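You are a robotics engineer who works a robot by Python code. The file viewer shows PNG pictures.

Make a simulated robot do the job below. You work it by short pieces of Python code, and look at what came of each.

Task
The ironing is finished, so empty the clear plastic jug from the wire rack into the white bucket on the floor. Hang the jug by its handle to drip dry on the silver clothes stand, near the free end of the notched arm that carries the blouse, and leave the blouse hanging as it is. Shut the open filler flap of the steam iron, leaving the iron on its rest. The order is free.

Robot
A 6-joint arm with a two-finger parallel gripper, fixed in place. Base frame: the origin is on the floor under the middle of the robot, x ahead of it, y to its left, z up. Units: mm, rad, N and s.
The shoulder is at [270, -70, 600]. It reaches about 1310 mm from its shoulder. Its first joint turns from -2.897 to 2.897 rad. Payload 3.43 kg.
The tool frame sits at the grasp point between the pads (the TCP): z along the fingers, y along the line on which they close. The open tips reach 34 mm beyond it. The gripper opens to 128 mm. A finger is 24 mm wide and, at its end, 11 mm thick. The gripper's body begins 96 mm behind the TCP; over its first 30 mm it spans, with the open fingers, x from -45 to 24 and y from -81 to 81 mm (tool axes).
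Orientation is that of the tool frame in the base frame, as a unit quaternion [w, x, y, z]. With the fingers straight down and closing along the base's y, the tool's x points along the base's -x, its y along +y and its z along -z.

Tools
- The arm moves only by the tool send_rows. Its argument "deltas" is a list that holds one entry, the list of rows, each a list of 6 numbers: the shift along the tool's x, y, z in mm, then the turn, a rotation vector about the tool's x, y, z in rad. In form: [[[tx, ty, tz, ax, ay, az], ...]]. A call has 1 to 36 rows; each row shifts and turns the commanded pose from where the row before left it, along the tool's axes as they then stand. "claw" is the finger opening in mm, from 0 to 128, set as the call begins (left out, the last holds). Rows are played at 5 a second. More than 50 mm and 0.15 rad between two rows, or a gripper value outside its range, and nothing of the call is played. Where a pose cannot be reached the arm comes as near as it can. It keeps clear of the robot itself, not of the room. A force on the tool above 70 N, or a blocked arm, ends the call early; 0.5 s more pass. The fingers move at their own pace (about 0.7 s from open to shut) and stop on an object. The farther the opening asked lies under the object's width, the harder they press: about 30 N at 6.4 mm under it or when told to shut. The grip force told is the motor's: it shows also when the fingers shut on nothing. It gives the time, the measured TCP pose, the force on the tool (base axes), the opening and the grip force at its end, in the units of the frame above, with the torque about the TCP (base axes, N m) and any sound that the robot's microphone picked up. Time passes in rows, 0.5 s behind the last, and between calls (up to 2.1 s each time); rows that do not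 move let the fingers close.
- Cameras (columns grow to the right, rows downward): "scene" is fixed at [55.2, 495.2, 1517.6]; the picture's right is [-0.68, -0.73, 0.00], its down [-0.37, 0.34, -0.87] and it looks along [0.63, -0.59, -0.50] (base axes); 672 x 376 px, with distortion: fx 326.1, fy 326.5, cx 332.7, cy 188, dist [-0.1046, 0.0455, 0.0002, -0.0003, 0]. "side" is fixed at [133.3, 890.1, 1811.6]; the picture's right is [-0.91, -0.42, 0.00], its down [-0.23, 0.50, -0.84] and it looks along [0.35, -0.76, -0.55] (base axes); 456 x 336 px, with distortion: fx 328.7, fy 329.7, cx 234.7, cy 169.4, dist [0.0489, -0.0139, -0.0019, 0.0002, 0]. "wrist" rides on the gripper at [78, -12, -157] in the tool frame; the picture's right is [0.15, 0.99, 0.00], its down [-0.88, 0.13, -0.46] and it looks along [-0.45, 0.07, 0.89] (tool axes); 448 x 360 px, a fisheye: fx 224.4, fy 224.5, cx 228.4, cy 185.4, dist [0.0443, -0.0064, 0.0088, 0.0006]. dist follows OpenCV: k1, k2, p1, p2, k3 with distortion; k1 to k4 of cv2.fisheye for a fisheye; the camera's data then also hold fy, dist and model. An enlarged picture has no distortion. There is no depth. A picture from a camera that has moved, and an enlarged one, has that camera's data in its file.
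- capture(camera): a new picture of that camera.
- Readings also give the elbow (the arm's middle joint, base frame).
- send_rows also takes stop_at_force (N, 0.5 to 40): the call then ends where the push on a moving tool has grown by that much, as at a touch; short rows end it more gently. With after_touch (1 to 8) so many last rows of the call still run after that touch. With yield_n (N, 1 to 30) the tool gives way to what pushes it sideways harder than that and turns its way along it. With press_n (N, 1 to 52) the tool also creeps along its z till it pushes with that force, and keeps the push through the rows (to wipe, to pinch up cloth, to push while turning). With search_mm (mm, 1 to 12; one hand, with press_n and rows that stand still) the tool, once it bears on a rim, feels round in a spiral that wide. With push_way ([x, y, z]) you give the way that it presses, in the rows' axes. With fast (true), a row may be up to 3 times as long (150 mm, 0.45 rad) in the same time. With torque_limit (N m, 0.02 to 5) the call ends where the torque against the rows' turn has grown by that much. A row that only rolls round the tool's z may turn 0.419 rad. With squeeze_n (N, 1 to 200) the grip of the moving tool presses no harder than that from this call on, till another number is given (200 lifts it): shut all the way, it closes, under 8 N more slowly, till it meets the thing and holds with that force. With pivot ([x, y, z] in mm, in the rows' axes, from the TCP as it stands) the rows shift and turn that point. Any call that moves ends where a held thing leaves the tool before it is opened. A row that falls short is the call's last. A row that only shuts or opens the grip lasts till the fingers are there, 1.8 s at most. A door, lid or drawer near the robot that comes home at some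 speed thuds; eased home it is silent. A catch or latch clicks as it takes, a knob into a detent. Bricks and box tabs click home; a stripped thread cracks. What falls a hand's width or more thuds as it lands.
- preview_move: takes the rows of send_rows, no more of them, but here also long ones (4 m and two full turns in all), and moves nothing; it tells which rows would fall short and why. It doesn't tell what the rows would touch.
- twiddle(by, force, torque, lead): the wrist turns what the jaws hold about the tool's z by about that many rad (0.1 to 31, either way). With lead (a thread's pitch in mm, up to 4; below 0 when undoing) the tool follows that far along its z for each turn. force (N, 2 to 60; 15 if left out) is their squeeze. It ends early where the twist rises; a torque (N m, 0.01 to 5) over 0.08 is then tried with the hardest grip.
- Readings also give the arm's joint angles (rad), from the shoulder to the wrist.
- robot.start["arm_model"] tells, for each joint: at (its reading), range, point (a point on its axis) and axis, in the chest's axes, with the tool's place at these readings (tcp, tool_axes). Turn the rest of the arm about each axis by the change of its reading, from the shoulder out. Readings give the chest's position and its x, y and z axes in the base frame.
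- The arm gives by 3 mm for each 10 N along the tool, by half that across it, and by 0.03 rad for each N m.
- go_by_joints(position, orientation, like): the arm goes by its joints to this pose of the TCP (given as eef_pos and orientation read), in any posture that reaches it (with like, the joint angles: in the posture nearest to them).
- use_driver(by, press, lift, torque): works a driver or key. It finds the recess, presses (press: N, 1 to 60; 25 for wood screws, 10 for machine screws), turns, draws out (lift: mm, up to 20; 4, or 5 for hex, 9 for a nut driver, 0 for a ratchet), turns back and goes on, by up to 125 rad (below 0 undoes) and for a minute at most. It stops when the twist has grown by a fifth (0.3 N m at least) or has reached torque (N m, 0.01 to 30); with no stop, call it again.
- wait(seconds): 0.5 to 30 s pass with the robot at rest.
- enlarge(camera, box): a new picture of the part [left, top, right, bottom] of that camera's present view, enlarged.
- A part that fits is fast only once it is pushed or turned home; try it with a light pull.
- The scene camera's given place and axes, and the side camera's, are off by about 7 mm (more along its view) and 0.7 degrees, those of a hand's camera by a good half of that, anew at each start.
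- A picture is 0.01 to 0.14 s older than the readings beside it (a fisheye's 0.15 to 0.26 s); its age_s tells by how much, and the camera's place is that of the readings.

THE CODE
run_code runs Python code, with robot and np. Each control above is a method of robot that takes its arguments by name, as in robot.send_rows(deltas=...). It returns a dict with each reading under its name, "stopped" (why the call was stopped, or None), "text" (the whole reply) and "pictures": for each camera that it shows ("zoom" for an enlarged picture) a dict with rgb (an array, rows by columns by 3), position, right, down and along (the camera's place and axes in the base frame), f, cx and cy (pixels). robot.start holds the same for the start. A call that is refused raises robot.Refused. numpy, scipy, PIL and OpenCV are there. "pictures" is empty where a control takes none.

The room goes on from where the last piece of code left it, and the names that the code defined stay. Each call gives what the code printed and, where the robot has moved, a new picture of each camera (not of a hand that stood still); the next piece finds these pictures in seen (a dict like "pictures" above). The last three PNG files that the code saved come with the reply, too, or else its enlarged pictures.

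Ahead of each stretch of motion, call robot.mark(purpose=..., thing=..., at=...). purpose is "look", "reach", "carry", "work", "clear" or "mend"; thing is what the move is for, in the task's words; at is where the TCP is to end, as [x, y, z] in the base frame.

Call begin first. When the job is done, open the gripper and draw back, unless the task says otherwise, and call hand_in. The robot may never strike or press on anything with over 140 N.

Request:
begin()

```text
The code runs in /workdir/runs/start0.
time: 0.0
eef_pos: [664.0, -28.7, 927.3]
orientation: [-0.001, 0.0, 1.0, 0.0]
contact_force: [-0.8, 0.0, 0.4]
torque: [0.04, -0.01, -0.01]
opening: 128.2
grasp_force: 0.1
joint angles: [-0.106, -0.246, 0.0, 1.881, 0.0, 1.506, 0.106]
elbow: [177.5, -79.0, 1164.6]
chest position: [269.8, -1.1, 598.2]
chest axes: [[1.0, 0.0, -0.0013], [0.0, 1.0, 0.0007], [0.0013, -0.0007, 1.0]]
at 0 s; pictures: scene, wrist, side
```

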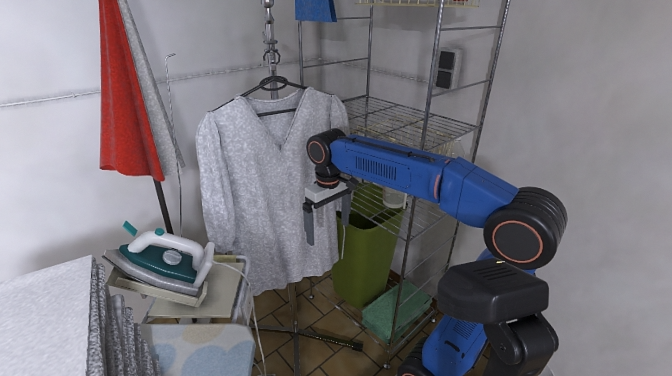

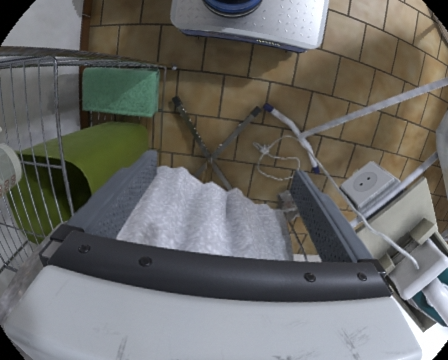

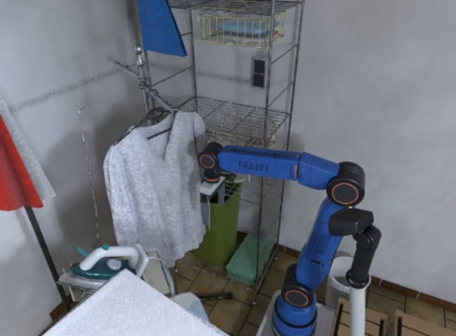

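```python
import json
print(robot.start.keys())
print(robot.start['arm_model'])
for k,v in robot.start['pictures'].items():
    print(k,{a:b for a,b in v.items() if a!='rgb'})
r=robot.enlarge(camera='scene',box=[330,130,450,250])
print(r['text'])
print({a:b for a,b in r['pictures']['zoom'].items() if a!='rgb'}, r['pictures']['zoom']['rgb'].shape)
r=robot.enlarge(camera='scene',box=[90,200,250,320])
r=robot.enlarge(camera='scene',box=[210,0,340,130])
```

```text
dict_keys(['stopped', 'text', 'time', 'eef_pos', 'orientation', 'contact_force', 'torque', 'opening', 'grasp_force', 'joint angles', 'elbow', 'chest position', 'chest axes', 'pictures', 'arm_model'])
{'at': [-0.10681, -0.24609, 0.0, 1.88094, 0.0, 1.50622, 0.10664], 'range': [[-2.86234, 2.86234], [-1.46608, 2.05949], [0.0, 0.0], [0.03491, 2.56563], [-2.86234, 2.86234], [-2.00713, 2.00713], [-3.00197, 3.00197]], 'point': [[-0.6, -69.7, -163.4], [-0.8, -69.6, 1.6], [-42.6, -74.0, 168.1], [-96.8, -79.4, 567.6], [60.8, -62.5, 602.6], [389.9, -27.3, 581.7], [390.0, -27.3, 511.7]], 'axis': [[0.0013, -0.0007, -1.0], [-0.1066, 0.9943, -0.0008], [0.0, 0.0, 0.0], [-0.1066, 0.9943, -0.0008], [0.9923, 0.1063, -0.0629], [-0.1066, 0.9943, -0.0008], [0.0016, -0.0007, -1.0]], 'slides': [False, False, False, False, False, False, False], 'tcp': [390.3, -27.4, 330.7], 'tool_axes': [[-1.0, -0.0001, -0.0016], [-0.0001, 1.0, -0.0007], [0.0016, -0.0007, -1.0]]}
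scene {'position': array([  55.2,  495.2, 1517.6]), 'right': array([-0.6796, -0.7336,  0.    ]), 'down': array([-0.3679,  0.3408, -0.8651]), 'along': array([ 0.6346, -0.5879, -0.5015]), 'f': 326.1, 'cx': 332.7, 'cy': 188.0, 'fy': 326.5, 'dist': array([-0.1046,  0.0455,  0.0002, -0.0003,  0.    ]), 'model': 'radial', 'age_s': 0.082}
wrist {'position': array([ 584.7,  -40. , 1084.2]), 'right': array([-0.1462,  0.9892,  0.0016]), 'down': array([0.8808, 0.1295, 0.4554]), 'along': array([ 0.4503,  0.0679, -0.8903]), 'f': 224.4, 'cx': 228.4, 'cy': 185.4, 'fy': 224.5, 'dist': array([ 0.0443, -0.0064,  0.0088,  0.0006]), 'model': 'fisheye', 'age_s': 0.212}
side {'position': array([ 133.3,  890.1, 1811.6]), 'right': array([-0.9082, -0.4185,  0.    ]), 'down': array([-0.2284,  0.4956, -0.838 ]), 'along': array([ 0.3507, -0.7611, -0.5457]), 'f': 328.7, 'cx': 234.7, 'cy': 169.4, 'fy': 329.7, 'dist': array([ 0.0489, -0.0139, -0.0019,  0.0002,  0.    ]), 'model': 'radial', 'age_s': 0.081}
3.10 times; it has an f, cx and cy of its own
{'position': array([  55.2,  495.2, 1517.6]), 'right': array([-0.6796, -0.7336,  0.    ]), 'down': array([-0.3679,  0.3408, -0.8651]), 'along': array([ 0.6346, -0.5879, -0.5015]), 'f': 1010.1, 'cx': 155.3, 'cy': 182.4, 'age_s': 0.082} (378, 672, 3)
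at 0 s; pictures: 002_zoom.png, 003_zoom.png, 004_zoom.png
```

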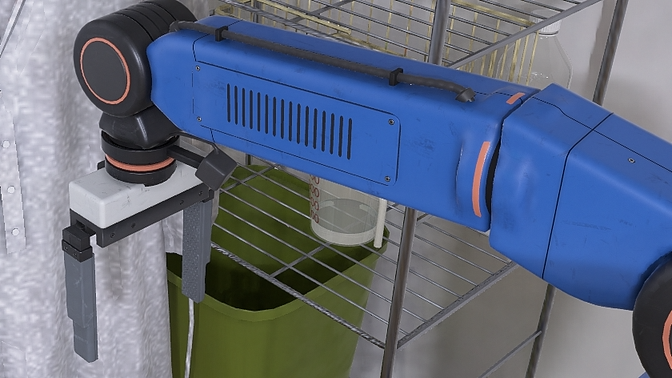

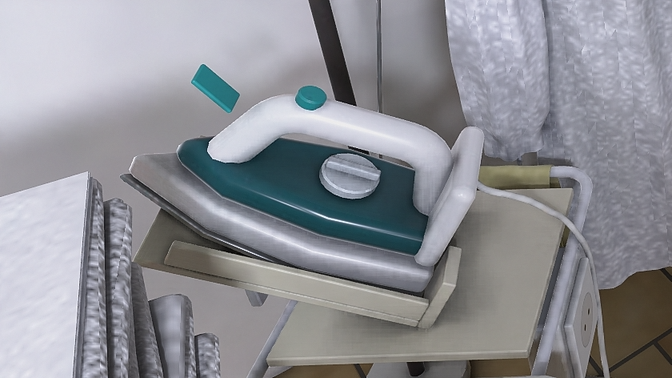

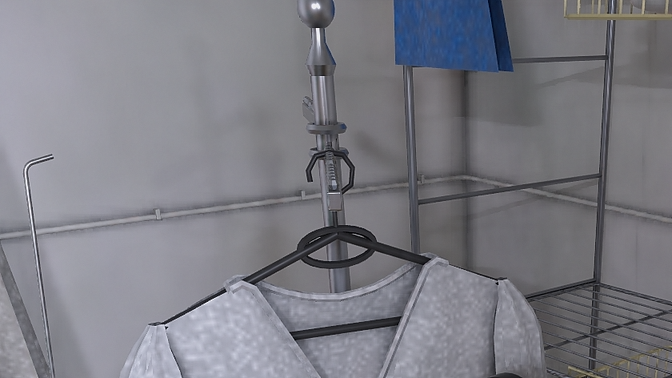

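```python
from PIL import Image
import cv2
Z={}
def zoom(name,cam,box,save=True):
    r=robot.enlarge(camera=cam,box=box)
    Z[name]=r['pictures']['zoom']
    z=Z[name]
    print(name,r['text'],z['rgb'].shape,z['f'],z['cx'],z['cy'])
    return z
zoom('s_stand','side',[100,40,200,140])
zoom('s_iron','side',[60,225,160,300])
zoom('s_bucket','side',[300,235,400,330])
```

```text
s_stand 3.38 times; it has an f, cx and cy of its own (334, 456, 3) 1111.7 512.0 431.9
s_iron 4.49 times; it has an f, cx and cy of its own (334, 456, 3) 1475.7 781.5 -246.6
s_bucket 3.56 times; it has an f, cx and cy of its own (334, 456, 3) 1170.3 -177.6 -230.8
at 0 s; pictures: 005_zoom.png, 006_zoom.png, 007_zoom.png
```

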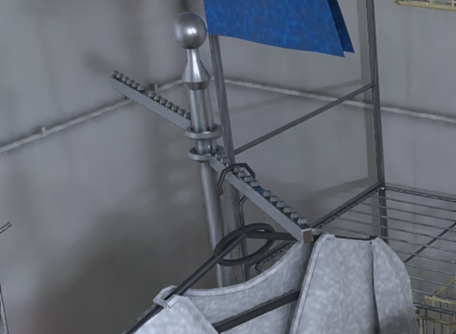

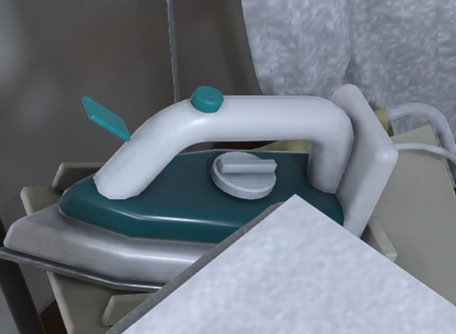

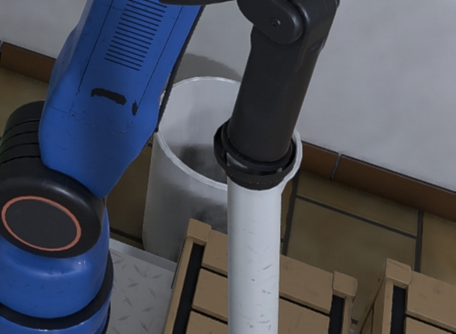

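```python
zoom('s_jug','side',[185,125,295,225])
zoom('w_jug','wrist',[0,110,110,230])
zoom('c_arm','scene',[245,20,305,100])
```

```text
s_jug 3.35 times; it has an f, cx and cy of its own (334, 456, 3) 1102.6 210.2 148.1
w_jug 2.05 times; it has an f, cx and cy of its own (448, 448, 3) 460.0 712.6 274.1
c_arm 4.46 times; it has an f, cx and cy of its own (378, 672, 3) 1454.1 600.0 772.5
at 0 s; pictures: 008_zoom.png, 009_zoom.png, 010_zoom.png
```

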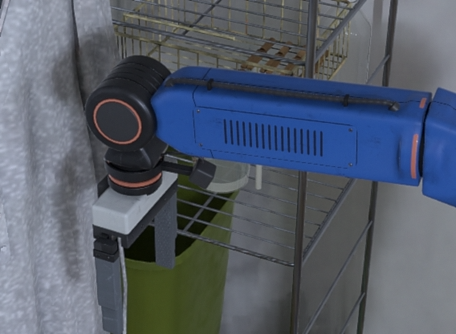

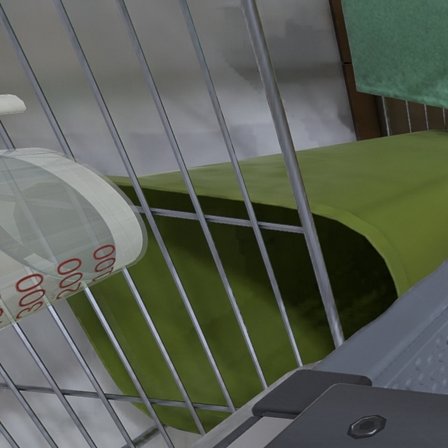

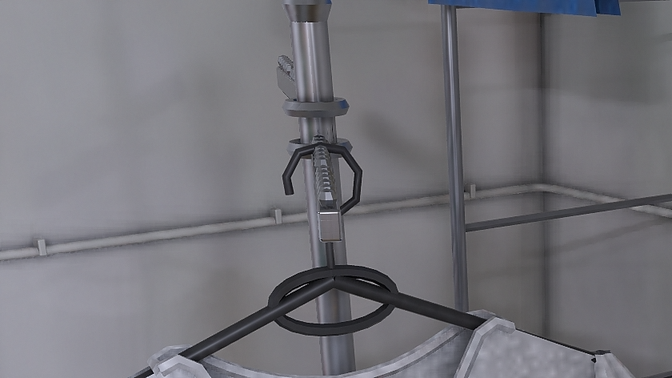

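```python
from scipy.spatial.transform import Rotation as Rot
np.set_printoptions(precision=3,suppress=True,linewidth=150)
def ray(p,u,v):
    f=p['f'];fy=p.get('fy',f)
    K=np.array([[f,0,p['cx']],[0,fy,p['cy']],[0,0,1.]])
    pt=np.array([[[u,v]]],float)
    if 'dist' in p and p.get('model')=='fisheye':
        x,y=cv2.fisheye.undistortPoints(pt,K,np.array(p['dist'],float))[0,0]
    elif 'dist' in p:
        x,y=cv2.undistortPointsIter(pt,K,np.array(p['dist'],float),None,None,(3,100,1e-9))[0,0]
    else:
        x,y=(u-p['cx'])/f,(v-p['cy'])/fy
    d=x*np.array(p['right'])+y*np.array(p['down'])+np.array(p['along'])
    return np.array(p['position'],float),d/np.linalg.norm(d)
def proj(p,X):
    X=np.atleast_2d(np.array(X,float))-np.array(p['position'])
    c=np.stack([X@np.array(p['right']),X@np.array(p['down']),X@np.array(p['along'])],1)
    f=p['f'];fy=p.get('fy',f)
    K=np.array([[f,0,p['cx']],[0,fy,p['cy']],[0,0,1.]])
    if 'dist' in p and p.get('model')=='fisheye':
        return cv2.fisheye.projectPoints(c.reshape(-1,1,3),np.zeros(3),np.zeros(3),K,np.array(p['dist'],float))[0].reshape(-1,2)
    return cv2.projectPoints(c.reshape(-1,1,3),np.zeros(3),np.zeros(3),K,np.array(p.get('dist',np.zeros(5)),float))[0].reshape(-1,2)
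def tri(*obs):
    A=np.zeros((3,3));b=np.zeros(3);rs=[]
    for p,u,v in obs:
        o,d=ray(p,u,v);M=np.eye(3)-np.outer(d,d);A+=M;b+=M@o;rs.append((o,M))
    X=np.linalg.solve(A,b)
    return X,np.array([np.linalg.norm(M@(X-o)) for o,M in rs])
def onz(p,u,v,z):
    o,d=ray(p,u,v);return o+d*(z-o[2])/d[2]
P0=robot.start['pictures']
zoom('c_jug','scene',[330,130,450,250]);zoom('c_iron','scene',[90,200,250,320]);zoom('c_stand','scene',[210,0,340,130])
print('ball',tri((Z['c_stand'],316,10),(Z['s_stand'],190,30)))
print('arm end',tri((Z['c_arm'],331,226),(Z['s_stand'],307,236)))
print('collar2',tri((Z['c_arm'],319,144),(Z['s_stand'],206,152)))
print('hook top',tri((Z['c_arm'],322,146),(Z['s_stand'],238,165)))
print('hanger apex',tri((Z['c_arm'],333,280),(Z['s_stand'],245,232)))
print('button',tri((Z['c_iron'],311,94),(Z['s_iron'],208,95)))
print('dial',tri((Z['c_iron'],351,167),(Z['s_iron'],248,163)))
print('jug bottom',tri((Z['c_jug'],345,228),(Z['s_jug'],220,178),(Z['w_jug'],80,215)))
print('jug handle end',tri((Z['c_jug'],378,246),(Z['s_jug'],259,189),(Z['w_jug'],22,104)))
print('post shelf corner',tri((Z['c_jug'],390,347),(Z['s_jug'],297,265)))
print('bucket', onz(Z['s_bucket'],225,135,250),onz(Z['s_bucket'],225,135,300))
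```

```text
c_jug 3.10 times; it has an f, cx and cy of its own (378, 672, 3) 1010.1 155.3 182.4
c_iron 2.97 times; it has an f, cx and cy of its own (378, 672, 3) 968.1 840.0 -35.9
c_stand 2.74 times; it has an f, cx and cy of its own (378, 672, 3) 893.1 500.8 536.7
ball (array([ 961.089,  -85.186, 1524.172]), array([1.735, 1.735]))
arm end (array([ 735.975,   56.547, 1382.932]), array([1.384, 1.384]))
collar2 (array([ 966.067,  -87.278, 1389.913]), array([2.696, 2.696]))
hook top (array([ 884.549,  -38.188, 1401.087]), array([1.064, 1.064]))
hanger apex (array([ 892.517,  -43.287, 1319.988]), array([0.168, 0.168]))
button (array([ 820.461,  380.365, 1026.748]), array([3.347, 3.347]))
dial (array([812.169, 370.411, 948.117]), array([4.245, 4.245]))
jug bottom (array([ 804.157, -590.616,  688.923]), array([2.241, 7.177, 6.846]))
jug handle end (array([ 694.25 , -514.746,  744.647]), array([2.136, 3.553, 3.761]))
post shelf corner (array([ 565.138, -365.502,  733.997]), array([2.406, 2.406]))
bucket [  69.252 -560.374  250.   ] [  71.302 -513.932  300.   ]
at 0 s; pictures: 011_zoom.png, 012_zoom.png, 013_zoom.png
```

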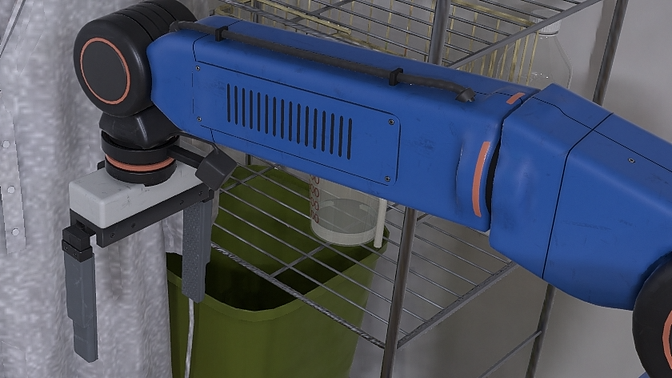

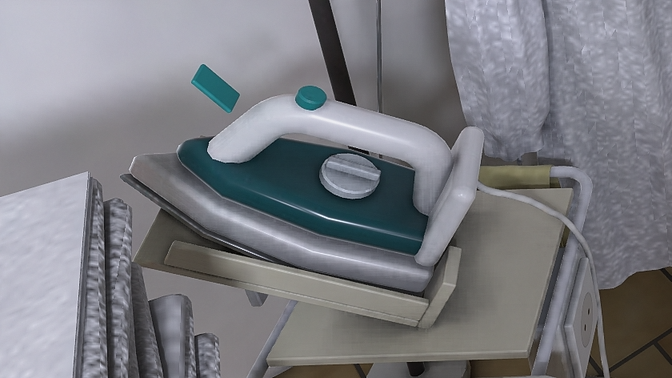

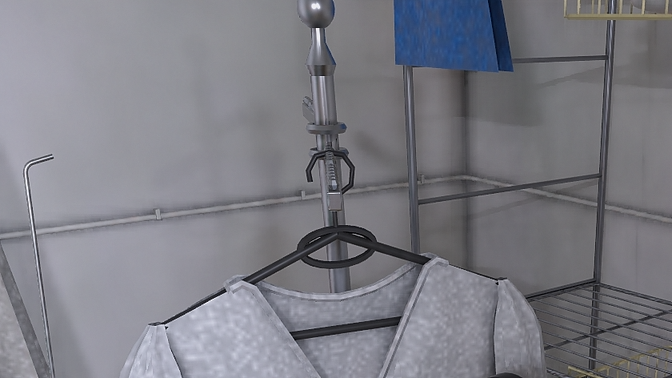

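```python
def show(name,scale=2,grid=True,pts=None,src=None,out=None,crop=None):
    p=src if src is not None else Z[name]
    im=p['rgb'].copy()
    x0=y0=0
    if crop is not None:
        x0,y0,x1,y1=crop; im=im[y0:y1,x0:x1]
    im=cv2.resize(im,None,fx=scale,fy=scale,interpolation=cv2.INTER_CUBIC)
    h,w=im.shape[:2]
    if grid:
        st=50 if scale<=2 else (20 if scale<=5 else 10)
        for x in range((x0//st+1)*st,x0+int(w/scale),st):
            X=int((x-x0+.5)*scale);cv2.line(im,(X,0),(X,8),(255,255,0),1);cv2.putText(im,str(x),(X-10,20),0,0.4,(255,255,0),1)
        for y in range((y0//st+1)*st,y0+int(h/scale),st):
            Y=int((y-y0+.5)*scale);cv2.line(im,(0,Y),(8,Y),(255,255,0),1);cv2.putText(im,str(y),(10,Y+4),0,0.4,(255,255,0),1)
    if pts is not None:
        for q in proj(p,pts):
            cv2.circle(im,(int((q[0]-x0+.5)*scale),int((q[1]-y0+.5)*scale)),2,(255,0,0),-1)
    Image.fromarray(im).save(out or f'{name}.png')
zoom('c_flap','scene',[110,208,170,268]);zoom('s_flap','side',[68,232,124,288])
show('c_flap');show('s_flap',3)
```

```text
c_flap 5.99 times; it has an f, cx and cy of its own (378, 672, 3) 1952.2 1532.3 -122.7
s_flap 6.02 times; it has an f, cx and cy of its own (334, 456, 3) 1979.1 1053.8 -372.2
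at 0 s; pictures: c_flap.png, s_flap.png
```

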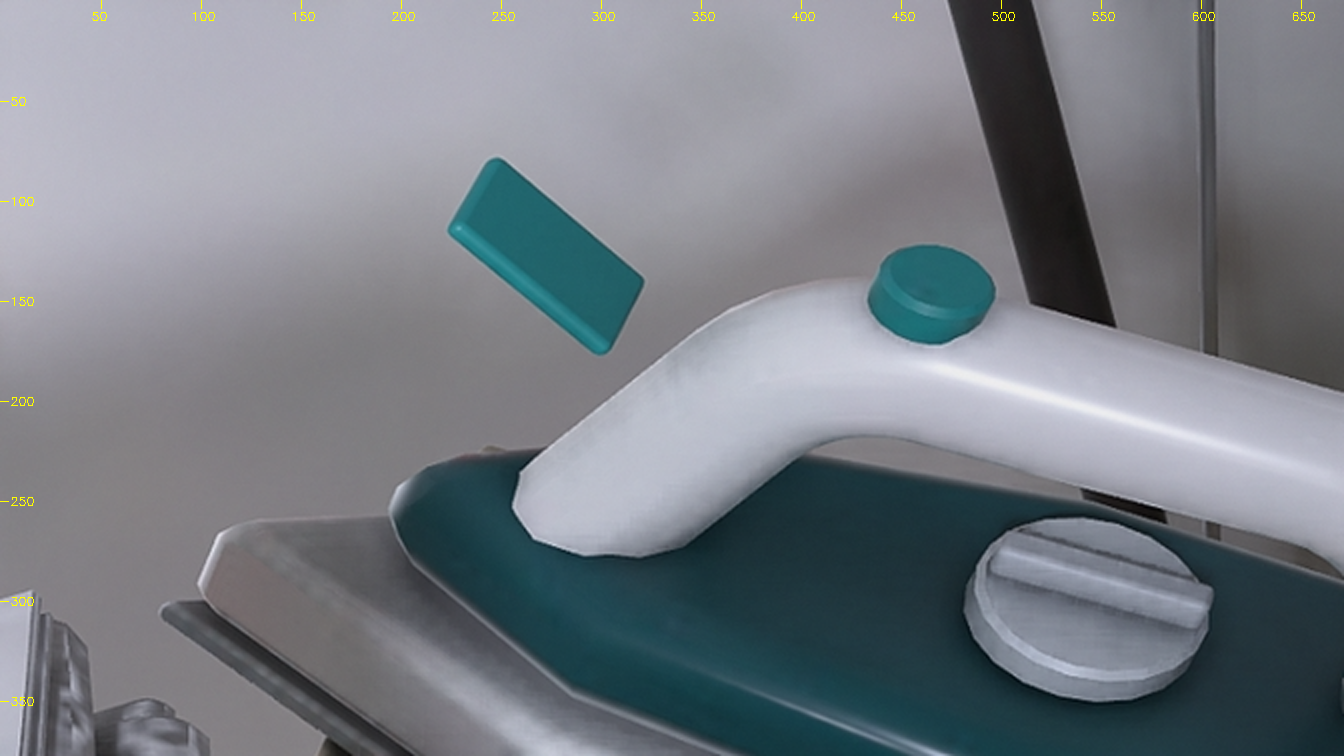

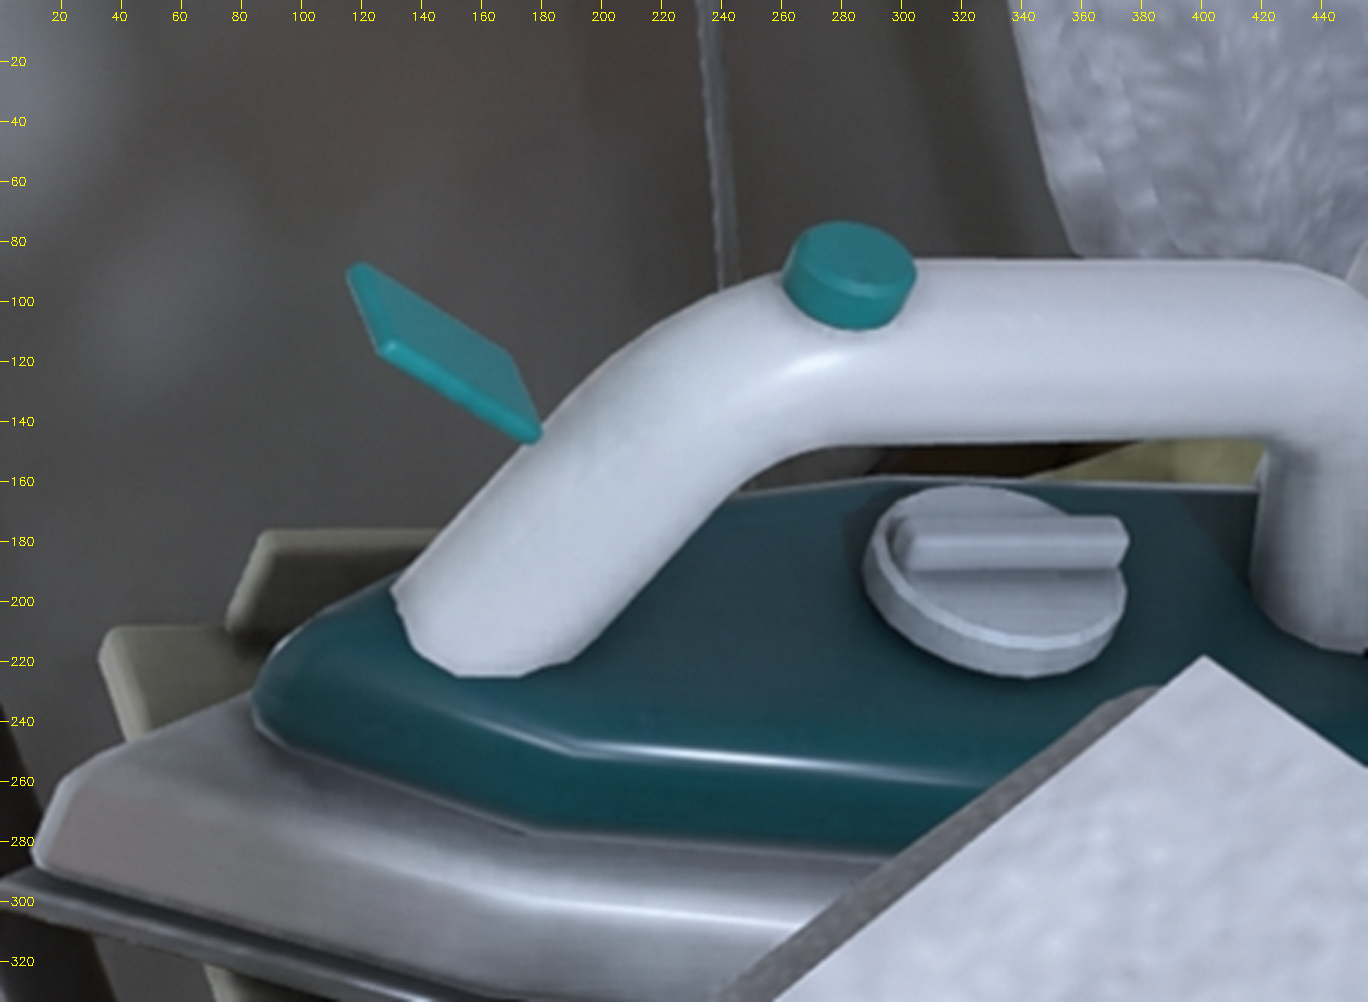

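```python
c=Z['c_flap'];s=Z['s_flap']
F={}
for n,a,b in [('tipfar',(248,81),(120,90)),('tipnear',(227,114),(129,116)),('hinnear',(300,173),(177,144)),('hinfar',(319,141),(167,119)),('button',(466,138),(283,86)),('nose',(103,287),(15,275)),('tealnose',(197,250),(86,228)),('neckfoot',(257,248),(131,199)),('dialL',(501,273),(302,175)),('dialR',(602,298),(373,175))]:
    F[n],e=tri((c,*a),(s,*b));print(n,F[n],e)
print(F['tipfar']-F['tipnear'],F['hinfar']-F['hinnear'],F['tipnear']-F['hinnear'],F['tipfar']-F['hinfar'],F['dialL']-F['dialR'])
print('heel',tri((Z['c_iron'],473,133),(Z['s_iron'],347,91)),tri((Z['c_iron'],465,193),(Z['s_iron'],387,154)))
print('stack corner',tri((Z['c_iron'],89,172),(Z['s_iron'],297,194)))
zoom('c_board','scene',[0,190,330,376]);zoom('s_board','side',[0,200,240,336])
```

```text
tipfar [ 865.379  439.426 1060.719] [2.872 2.872]
tipnear [ 847.273  450.875 1060.663] [3.164 3.164]
hinnear [ 840.279  436.171 1028.329] [3.605 3.605]
hinfar [ 859.114  424.717 1027.334] [3.426 3.426]
button [ 822.293  379.921 1025.819] [3.109 3.109]
nose [892.286 509.089 979.88 ] [4.38 4.38]
tealnose [874.484 476.403 990.372] [3.561 3.561]
neckfoot [863.841 456.058 990.863] [7.1 7.1]
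dialL [825.064 382.732 955.51 ] [4.842 4.842]
dialR [806.688 352.205 933.863] [4.159 4.159]
[ 18.106 -11.449   0.056] [ 18.835 -11.454  -0.995] [ 6.994 14.704 32.335] [ 6.265 14.709 33.385] [18.376 30.527 21.647]
heel (array([807.487, 266.038, 928.576]), array([3.661, 3.661])) (array([737.394, 305.695, 927.695]), array([3.841, 3.841]))
stack corner (array([ 586.898,  519.338, 1184.276]), array([4.292, 4.292]))
c_board 1.92 times; it has an f, cx and cy of its own (378, 672, 3) 624.6 677.0 -2.9
s_board 1.94 times; it has an f, cx and cy of its own (334, 456, 3) 636.9 445.7 6.6
at 0 s; pictures: 016_zoom.png, 017_zoom.png
```

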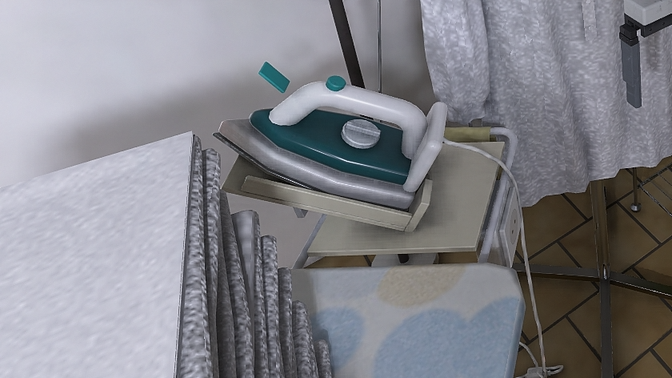

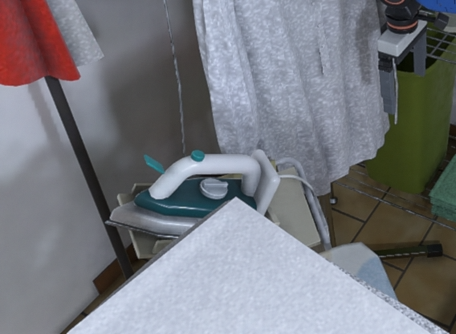

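```python
AM=robot.start['arm_model']
CP=np.array(robot.start['chest position']);CA=np.array(robot.start['chest axes']).T
def fk(q):
    R=np.eye(3);t=np.zeros(3);pts=[]
    for i in range(7):
        p=np.array(AM['point'][i]);ax=np.array(AM['axis'][i],float)
        pts.append(CP+CA@(R@p+t))
        if np.linalg.norm(ax)<.5: continue
        Ri=Rot.from_rotvec(ax/np.linalg.norm(ax)*(q[i]-AM['at'][i])).as_matrix()
        t=R@(p-Ri@p)+t;R=R@Ri
    return CP+CA@(R@np.array(AM['tcp'])+t),CA@R@np.array(AM['tool_axes']).T,np.array(pts)
def q2R(q): return Rot.from_quat([q[1],q[2],q[3],q[0]]).as_matrix()
def R2q(R):
    x=Rot.from_matrix(R).as_quat();return [x[3],x[0],x[1],x[2]]
from scipy.optimize import least_squares
RNG=np.array(AM['range']);IDX=[0,1,3,4,5,6]
def ik(p,R,q0):
    def f(x):
        q=np.zeros(7);q[IDX]=x;a,b,_=fk(q)
        return np.r_[(a-p),300*Rot.from_matrix(b@R.T).as_rotvec()]
    x0=np.clip(np.array(q0)[IDX],RNG[IDX,0]+1e-4,RNG[IDX,1]-1e-4)
    s=least_squares(f,x0,bounds=(RNG[IDX,0],RNG[IDX,1]),max_nfev=40)
    q=np.zeros(7);q[IDX]=s.x;return q,np.linalg.norm(s.fun)
print(fk(robot.start['joint angles']))
ST={'r':robot.start,'p':np.array(robot.start['eef_pos']),'R':q2R(robot.start['orientation'])}
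def rows_from(poses,p=None,R=None):
    p=ST['p'] if p is None else p;R=ST['R'] if R is None else R
    rows=[]
    for p2,R2 in poses:
        rows.append([float(v) for v in np.r_[R.T@(p2-p),Rot.from_matrix(R.T@R2).as_rotvec()]]);p,R=p2,R2
    return rows
from scipy.interpolate import PchipInterpolator,CubicSpline
from scipy.spatial.transform import RotationSpline,Slerp
def path(wps,step=40,astep=0.12,p=None,R=None,ease=True,smooth=True):
    p=ST['p'] if p is None else p;R=ST['R'] if R is None else R
    Ps=np.array([p]+[np.array(w[0],float) for w in wps]);Rs=[R]+[w[1] for w in wps]
    d=[max(np.linalg.norm(Ps[i+1]-Ps[i])/step,Rot.from_matrix(Rs[i].T@Rs[i+1]).magnitude()/astep,1e-3) for i in range(len(wps))]
    T=np.r_[0,np.cumsum(d)]
    if smooth and len(wps)>1:
        fp=PchipInterpolator(T,Ps);fr=RotationSpline(T,Rot.from_matrix(Rs))
    else:
        fp=lambda t:np.stack([np.interp(t,T,Ps[:,k]) for k in range(3)],-1);fr=Slerp(T,Rot.from_matrix(Rs))
    tt=np.linspace(0,T[-1],600);PP=fp(tt);RR=fr(tt)
    ds=np.maximum(np.linalg.norm(np.diff(PP,axis=0),axis=1)/step,(RR[:-1].inv()*RR[1:]).magnitude()/astep)
    S=np.r_[0,np.cumsum(ds)]
    if ease and S[-1]>2:
        n=int(np.ceil(S[-1]+1.6));w=np.ones(n);w[0]=w[-1]=0.4
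        w[1]=w[-2]=0.8
    else:
        n=max(1,int(np.ceil(S[-1])));w=np.ones(n)
    ss=np.cumsum(w)/w.sum()*S[-1];ts=np.clip(np.interp(ss,S,tt),0,T[-1]);ts[-1]=T[-1]
    return [(a,b) for a,b in zip(fp(ts),fr(ts).as_matrix())]
def rep(r):
    print('stopped:',r['stopped']);print(r['text'])
def play(poses,**kw):
    rows=rows_from(poses)
    r=robot.send_rows(deltas=[rows],**kw);ST['r']=r
    if r['stopped'] or 'press_n' in kw or 'yield_n' in kw:
        ST['p']=np.array(r['eef_pos']);ST['R']=q2R(r['orientation'])
    else:
        ST['p'],ST['R']=poses[-1]
    rep(r);print('cmd',ST['p'],'err',np.array(r['eef_pos'])-ST['p'],Rot.from_matrix(q2R(r['orientation'])@ST['R'].T).as_rotvec())
    return r
def Rzy(z,y):
    z=np.array(z,float);z/=np.linalg.norm(z);y=np.array(y,float);y-=z*(y@z);y/=np.linalg.norm(y)
    return np.stack([np.cross(y,z),y,z],1)
def segd(a,b,c,d):
    t=np.linspace(0,1,40)[:,None];A=a+(b-a)*t;B=c+(d-c)*t
    return np.linalg.norm(A[:,None]-B[None],axis=2).min()
ai=np.array([0.52,0.854,0]);ai/=np.linalg.norm(ai)
Ri=Rzy([0,0,-1],ai)
Rh=Slerp([0,1],Rot.from_matrix([ST['R'],Ri]))
pp=path([([700,90,985],Rh(0.28).as_matrix()),([755,240,1075],Rh(.65).as_matrix()),([822,385,1130],Ri)])
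q=robot.start['joint angles']
for a,b in pp:
    q,e=ik(a,b,q);_,_,J=fk(q)
    print(a,q,round(e,2),round(segd(J[4],J[5],np.array([736,57,1383.]),np.array([966,-87,1390.]))),round(segd(J[4],J[5],np.array([587,519,1184.]),np.array([587,519,900.]))))
print(robot.preview_move(deltas=[rows_from(pp)])['text'])
_,_,J=fk(robot.start['joint angles'])
tips=[ST['p']+ST['R']@np.array([x,y,34]) for x in(-12,12) for y in(-64,-75,64,75)]
show('c_jug',pts=np.vstack([J,tips]));show('w0',3,src=P0['wrist'],pts=tips);show('s_jug',3,pts=np.vstack([J,tips]))
```

```text
(array([660.634, -29.041, 928.309]), array([[-1.,  0.,  0.],
       [ 0.,  1.,  0.],
       [-0.,  0., -1.]]), array([[ 268.988,  -70.686,  434.752],
       [ 269.002,  -70.701,  599.752],
       [ 227.43 ,  -75.182,  766.307],
       [ 173.78 ,  -80.815, 1165.879],
       [ 331.445,  -64.066, 1200.662],
       [ 660.543,  -29.119, 1179.309],
       [ 660.557,  -29.069, 1109.309]]))
[667.925 -14.731 933.532] [-0.139 -0.229  0.     1.856  0.     1.516  0.157] 0.0 222 540
[675.948  13.009 946.319] [-0.203 -0.206  0.     1.811  0.     1.538  0.256] 0.0 200 514
[686.312  47.289 962.929] [-0.275 -0.172  0.     1.748  0.001  1.567  0.372] 0.0 176 483
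[697.068  81.088 980.26 ] [-0.34  -0.134  0.     1.677  0.001  1.599  0.482] 0.0 158 454
[708.104 114.137 998.807] [-0.398 -0.091  0.     1.597  0.001  1.636  0.583] 0.0 147 428
[ 719.234  146.159 1019.034] [-0.449 -0.044  0.     1.508  0.001  1.678  0.677] 0.0 144 405
[ 730.739  177.815 1039.624] [-0.493  0.008  0.     1.409  0.001  1.725  0.765] 0.0 147 385
[ 742.948  209.834 1059.218] [-0.534  0.065  0.     1.302  0.001  1.774  0.849] 0.0 155 369
[ 756.167  242.849 1076.323] [-0.572  0.13   0.     1.187  0.001  1.825  0.931] 0.0 167 353
[ 770.465  276.467 1091.282] [-0.605  0.202  0.     1.06   0.     1.88   1.01 ] 0.0 182 338
[ 785.699  310.209 1104.983] [-0.635  0.285  0.     0.912  0.     1.944  1.084] 0.0 198 322
[ 801.764  344.103 1117.287] [-0.662  0.375  0.     0.751  0.     2.007  1.155] 3.33 217 304
[ 815.148  371.339 1126.025] [-0.68   0.421  0.     0.672  0.     2.007  1.21 ] 16.06 232 290
[ 822.  385. 1130.] [-0.689  0.445  0.     0.632  0.     2.007  1.236] 22.63 239 283
would fall short: row 13, 14 (row 13: joint 5 at its end (1 is at the shoulder); short by 33.0 mm and 0.035 rad; no clear posture reaches the last pose from here; it does with the tool turned by [0.454, -0.279, 0.0] rad about the base axes)
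at 0 s; pictures: scene, wrist, side, c_jug.png, w0.png, s_jug.png
```

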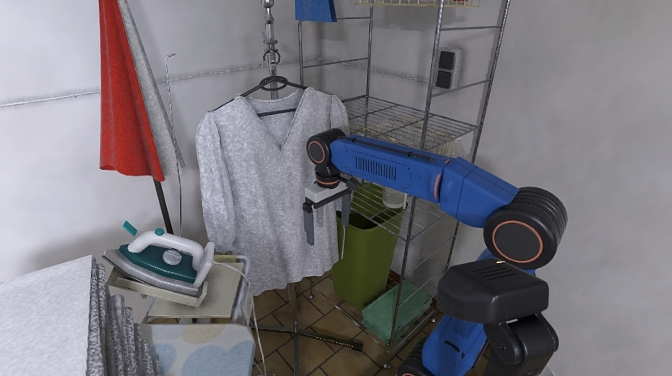

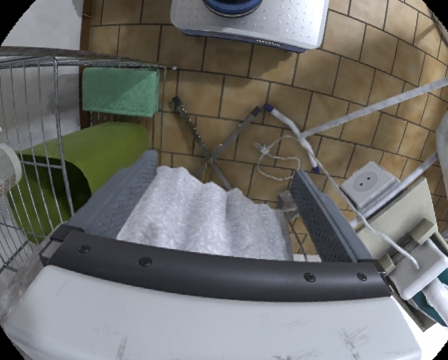

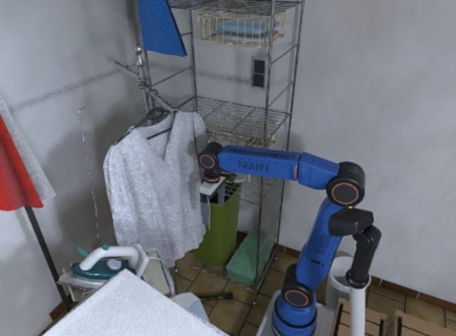

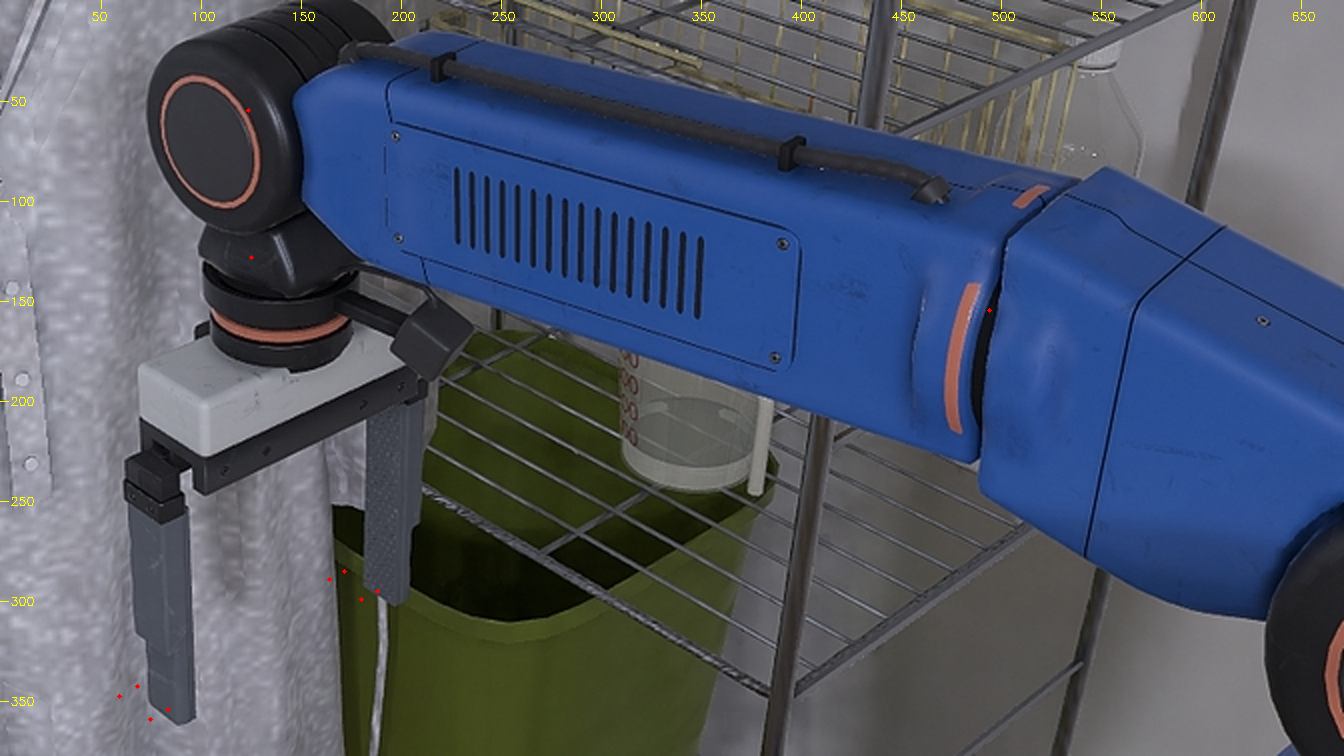

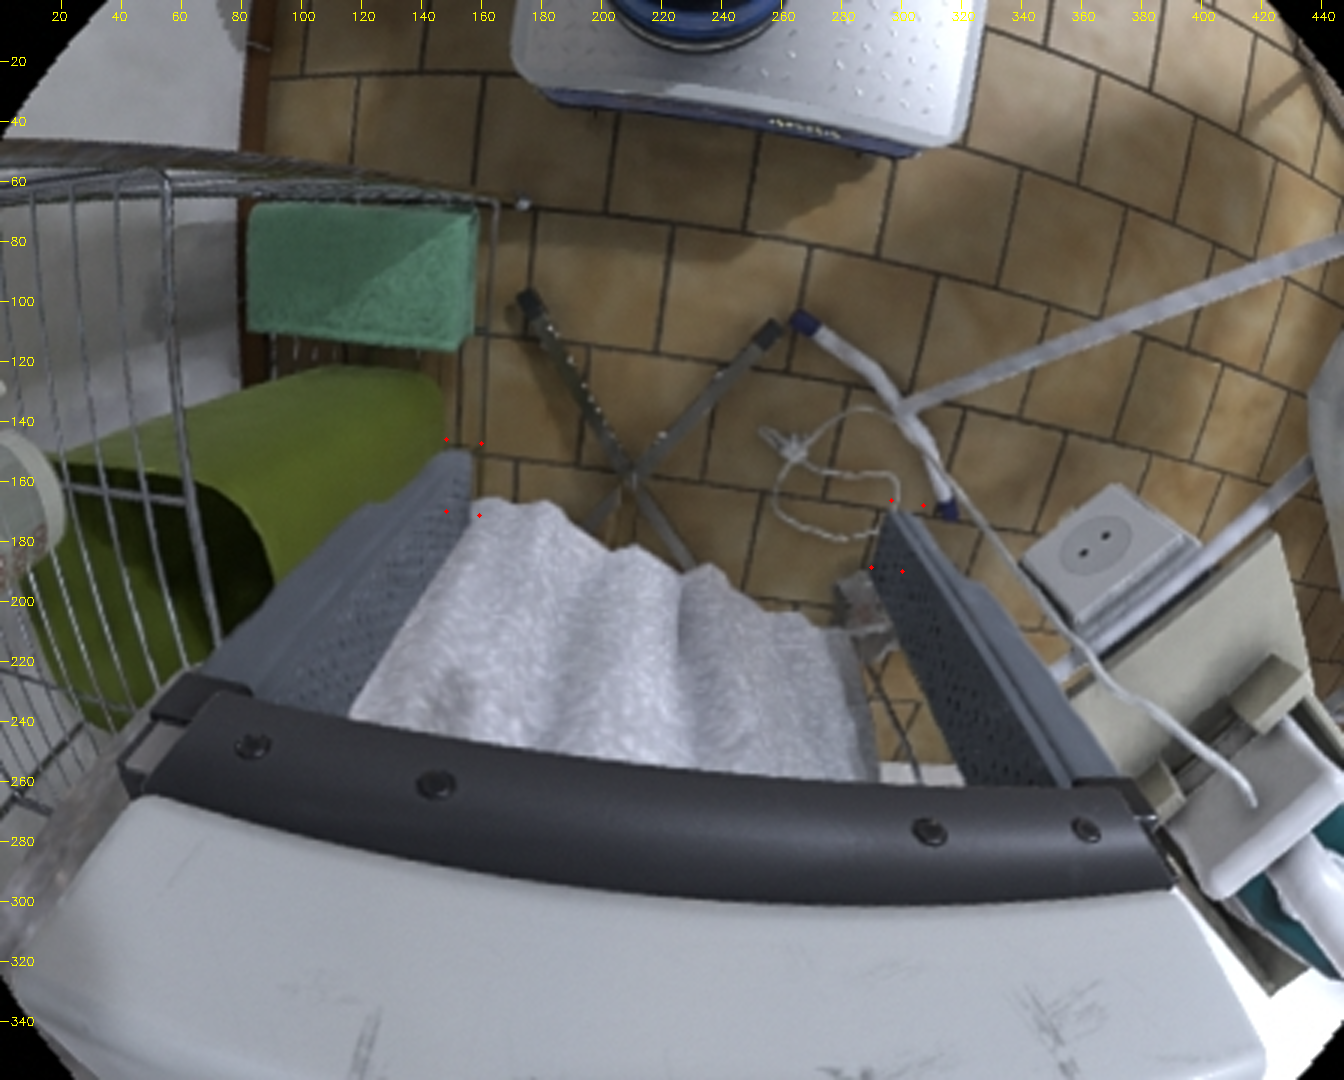

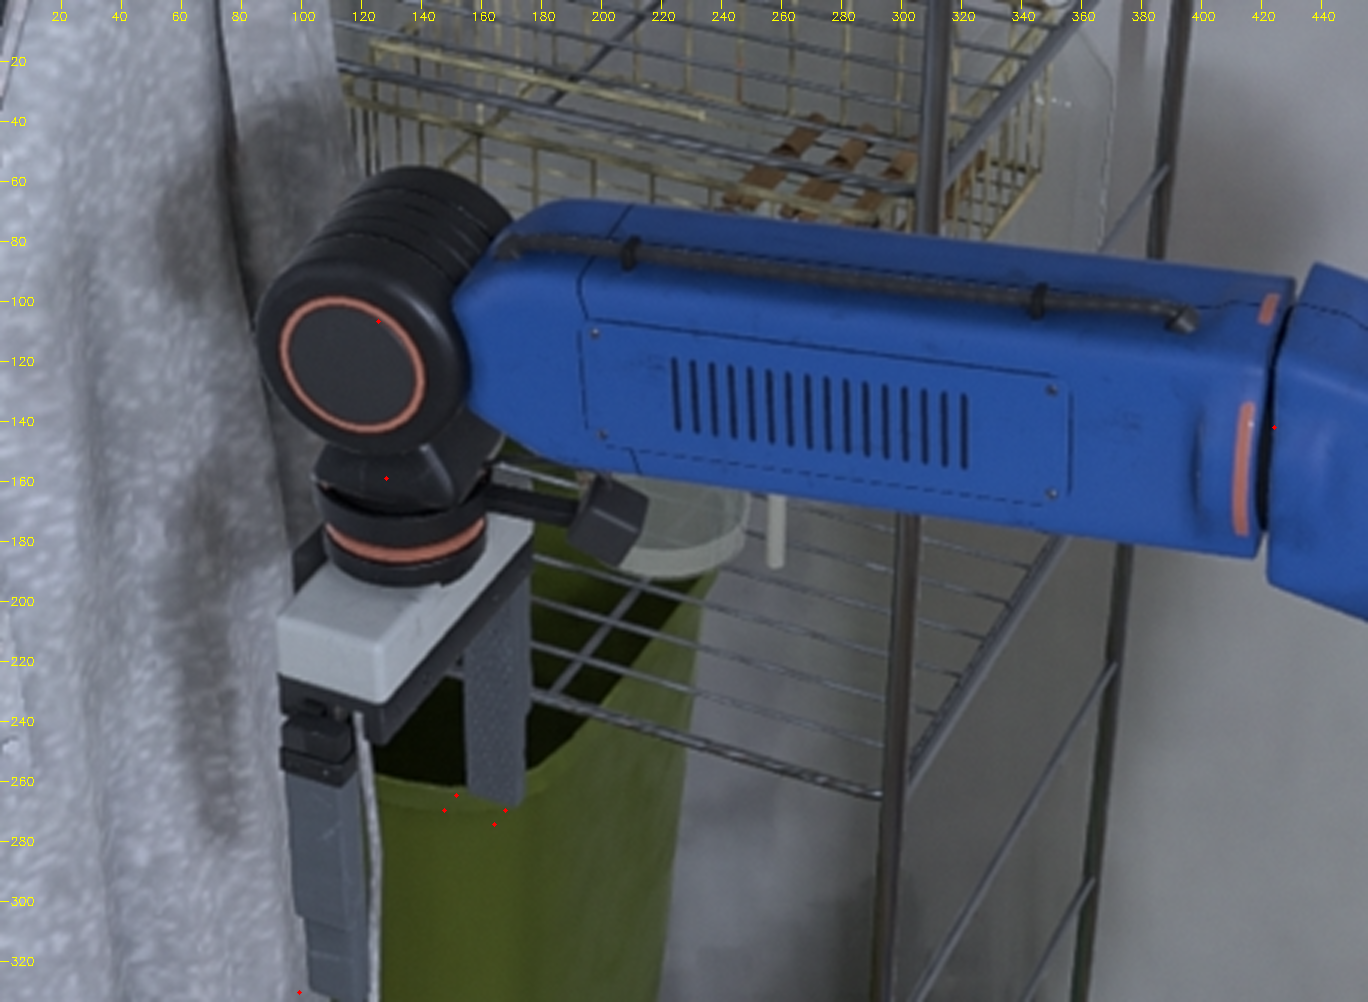

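```python
POSE={0:(ST['p'].copy(),ST['R'].copy(),list(robot.start['joint angles']))}
zoom('c_g0','scene',[295,185,360,250]);zoom('s_g0','side',[190,175,246,231]);zoom('w_g0','wrist',[130,110,330,240])
show('c_g0',2,pts=tips);show('s_g0',3,pts=tips);show('w_g0',3,pts=tips)
```

```text
c_g0 5.79 times; it has an f, cx and cy of its own (378, 672, 3) 1887.3 366.3 17.5
s_g0 5.99 times; it has an f, cx and cy of its own (334, 456, 3) 1967.6 327.8 -33.7
w_g0 2.03 times; it has an f, cx and cy of its own (448, 448, 3) 456.6 219.8 248.1
at 0 s; pictures: c_g0.png, s_g0.png, w_g0.png
```

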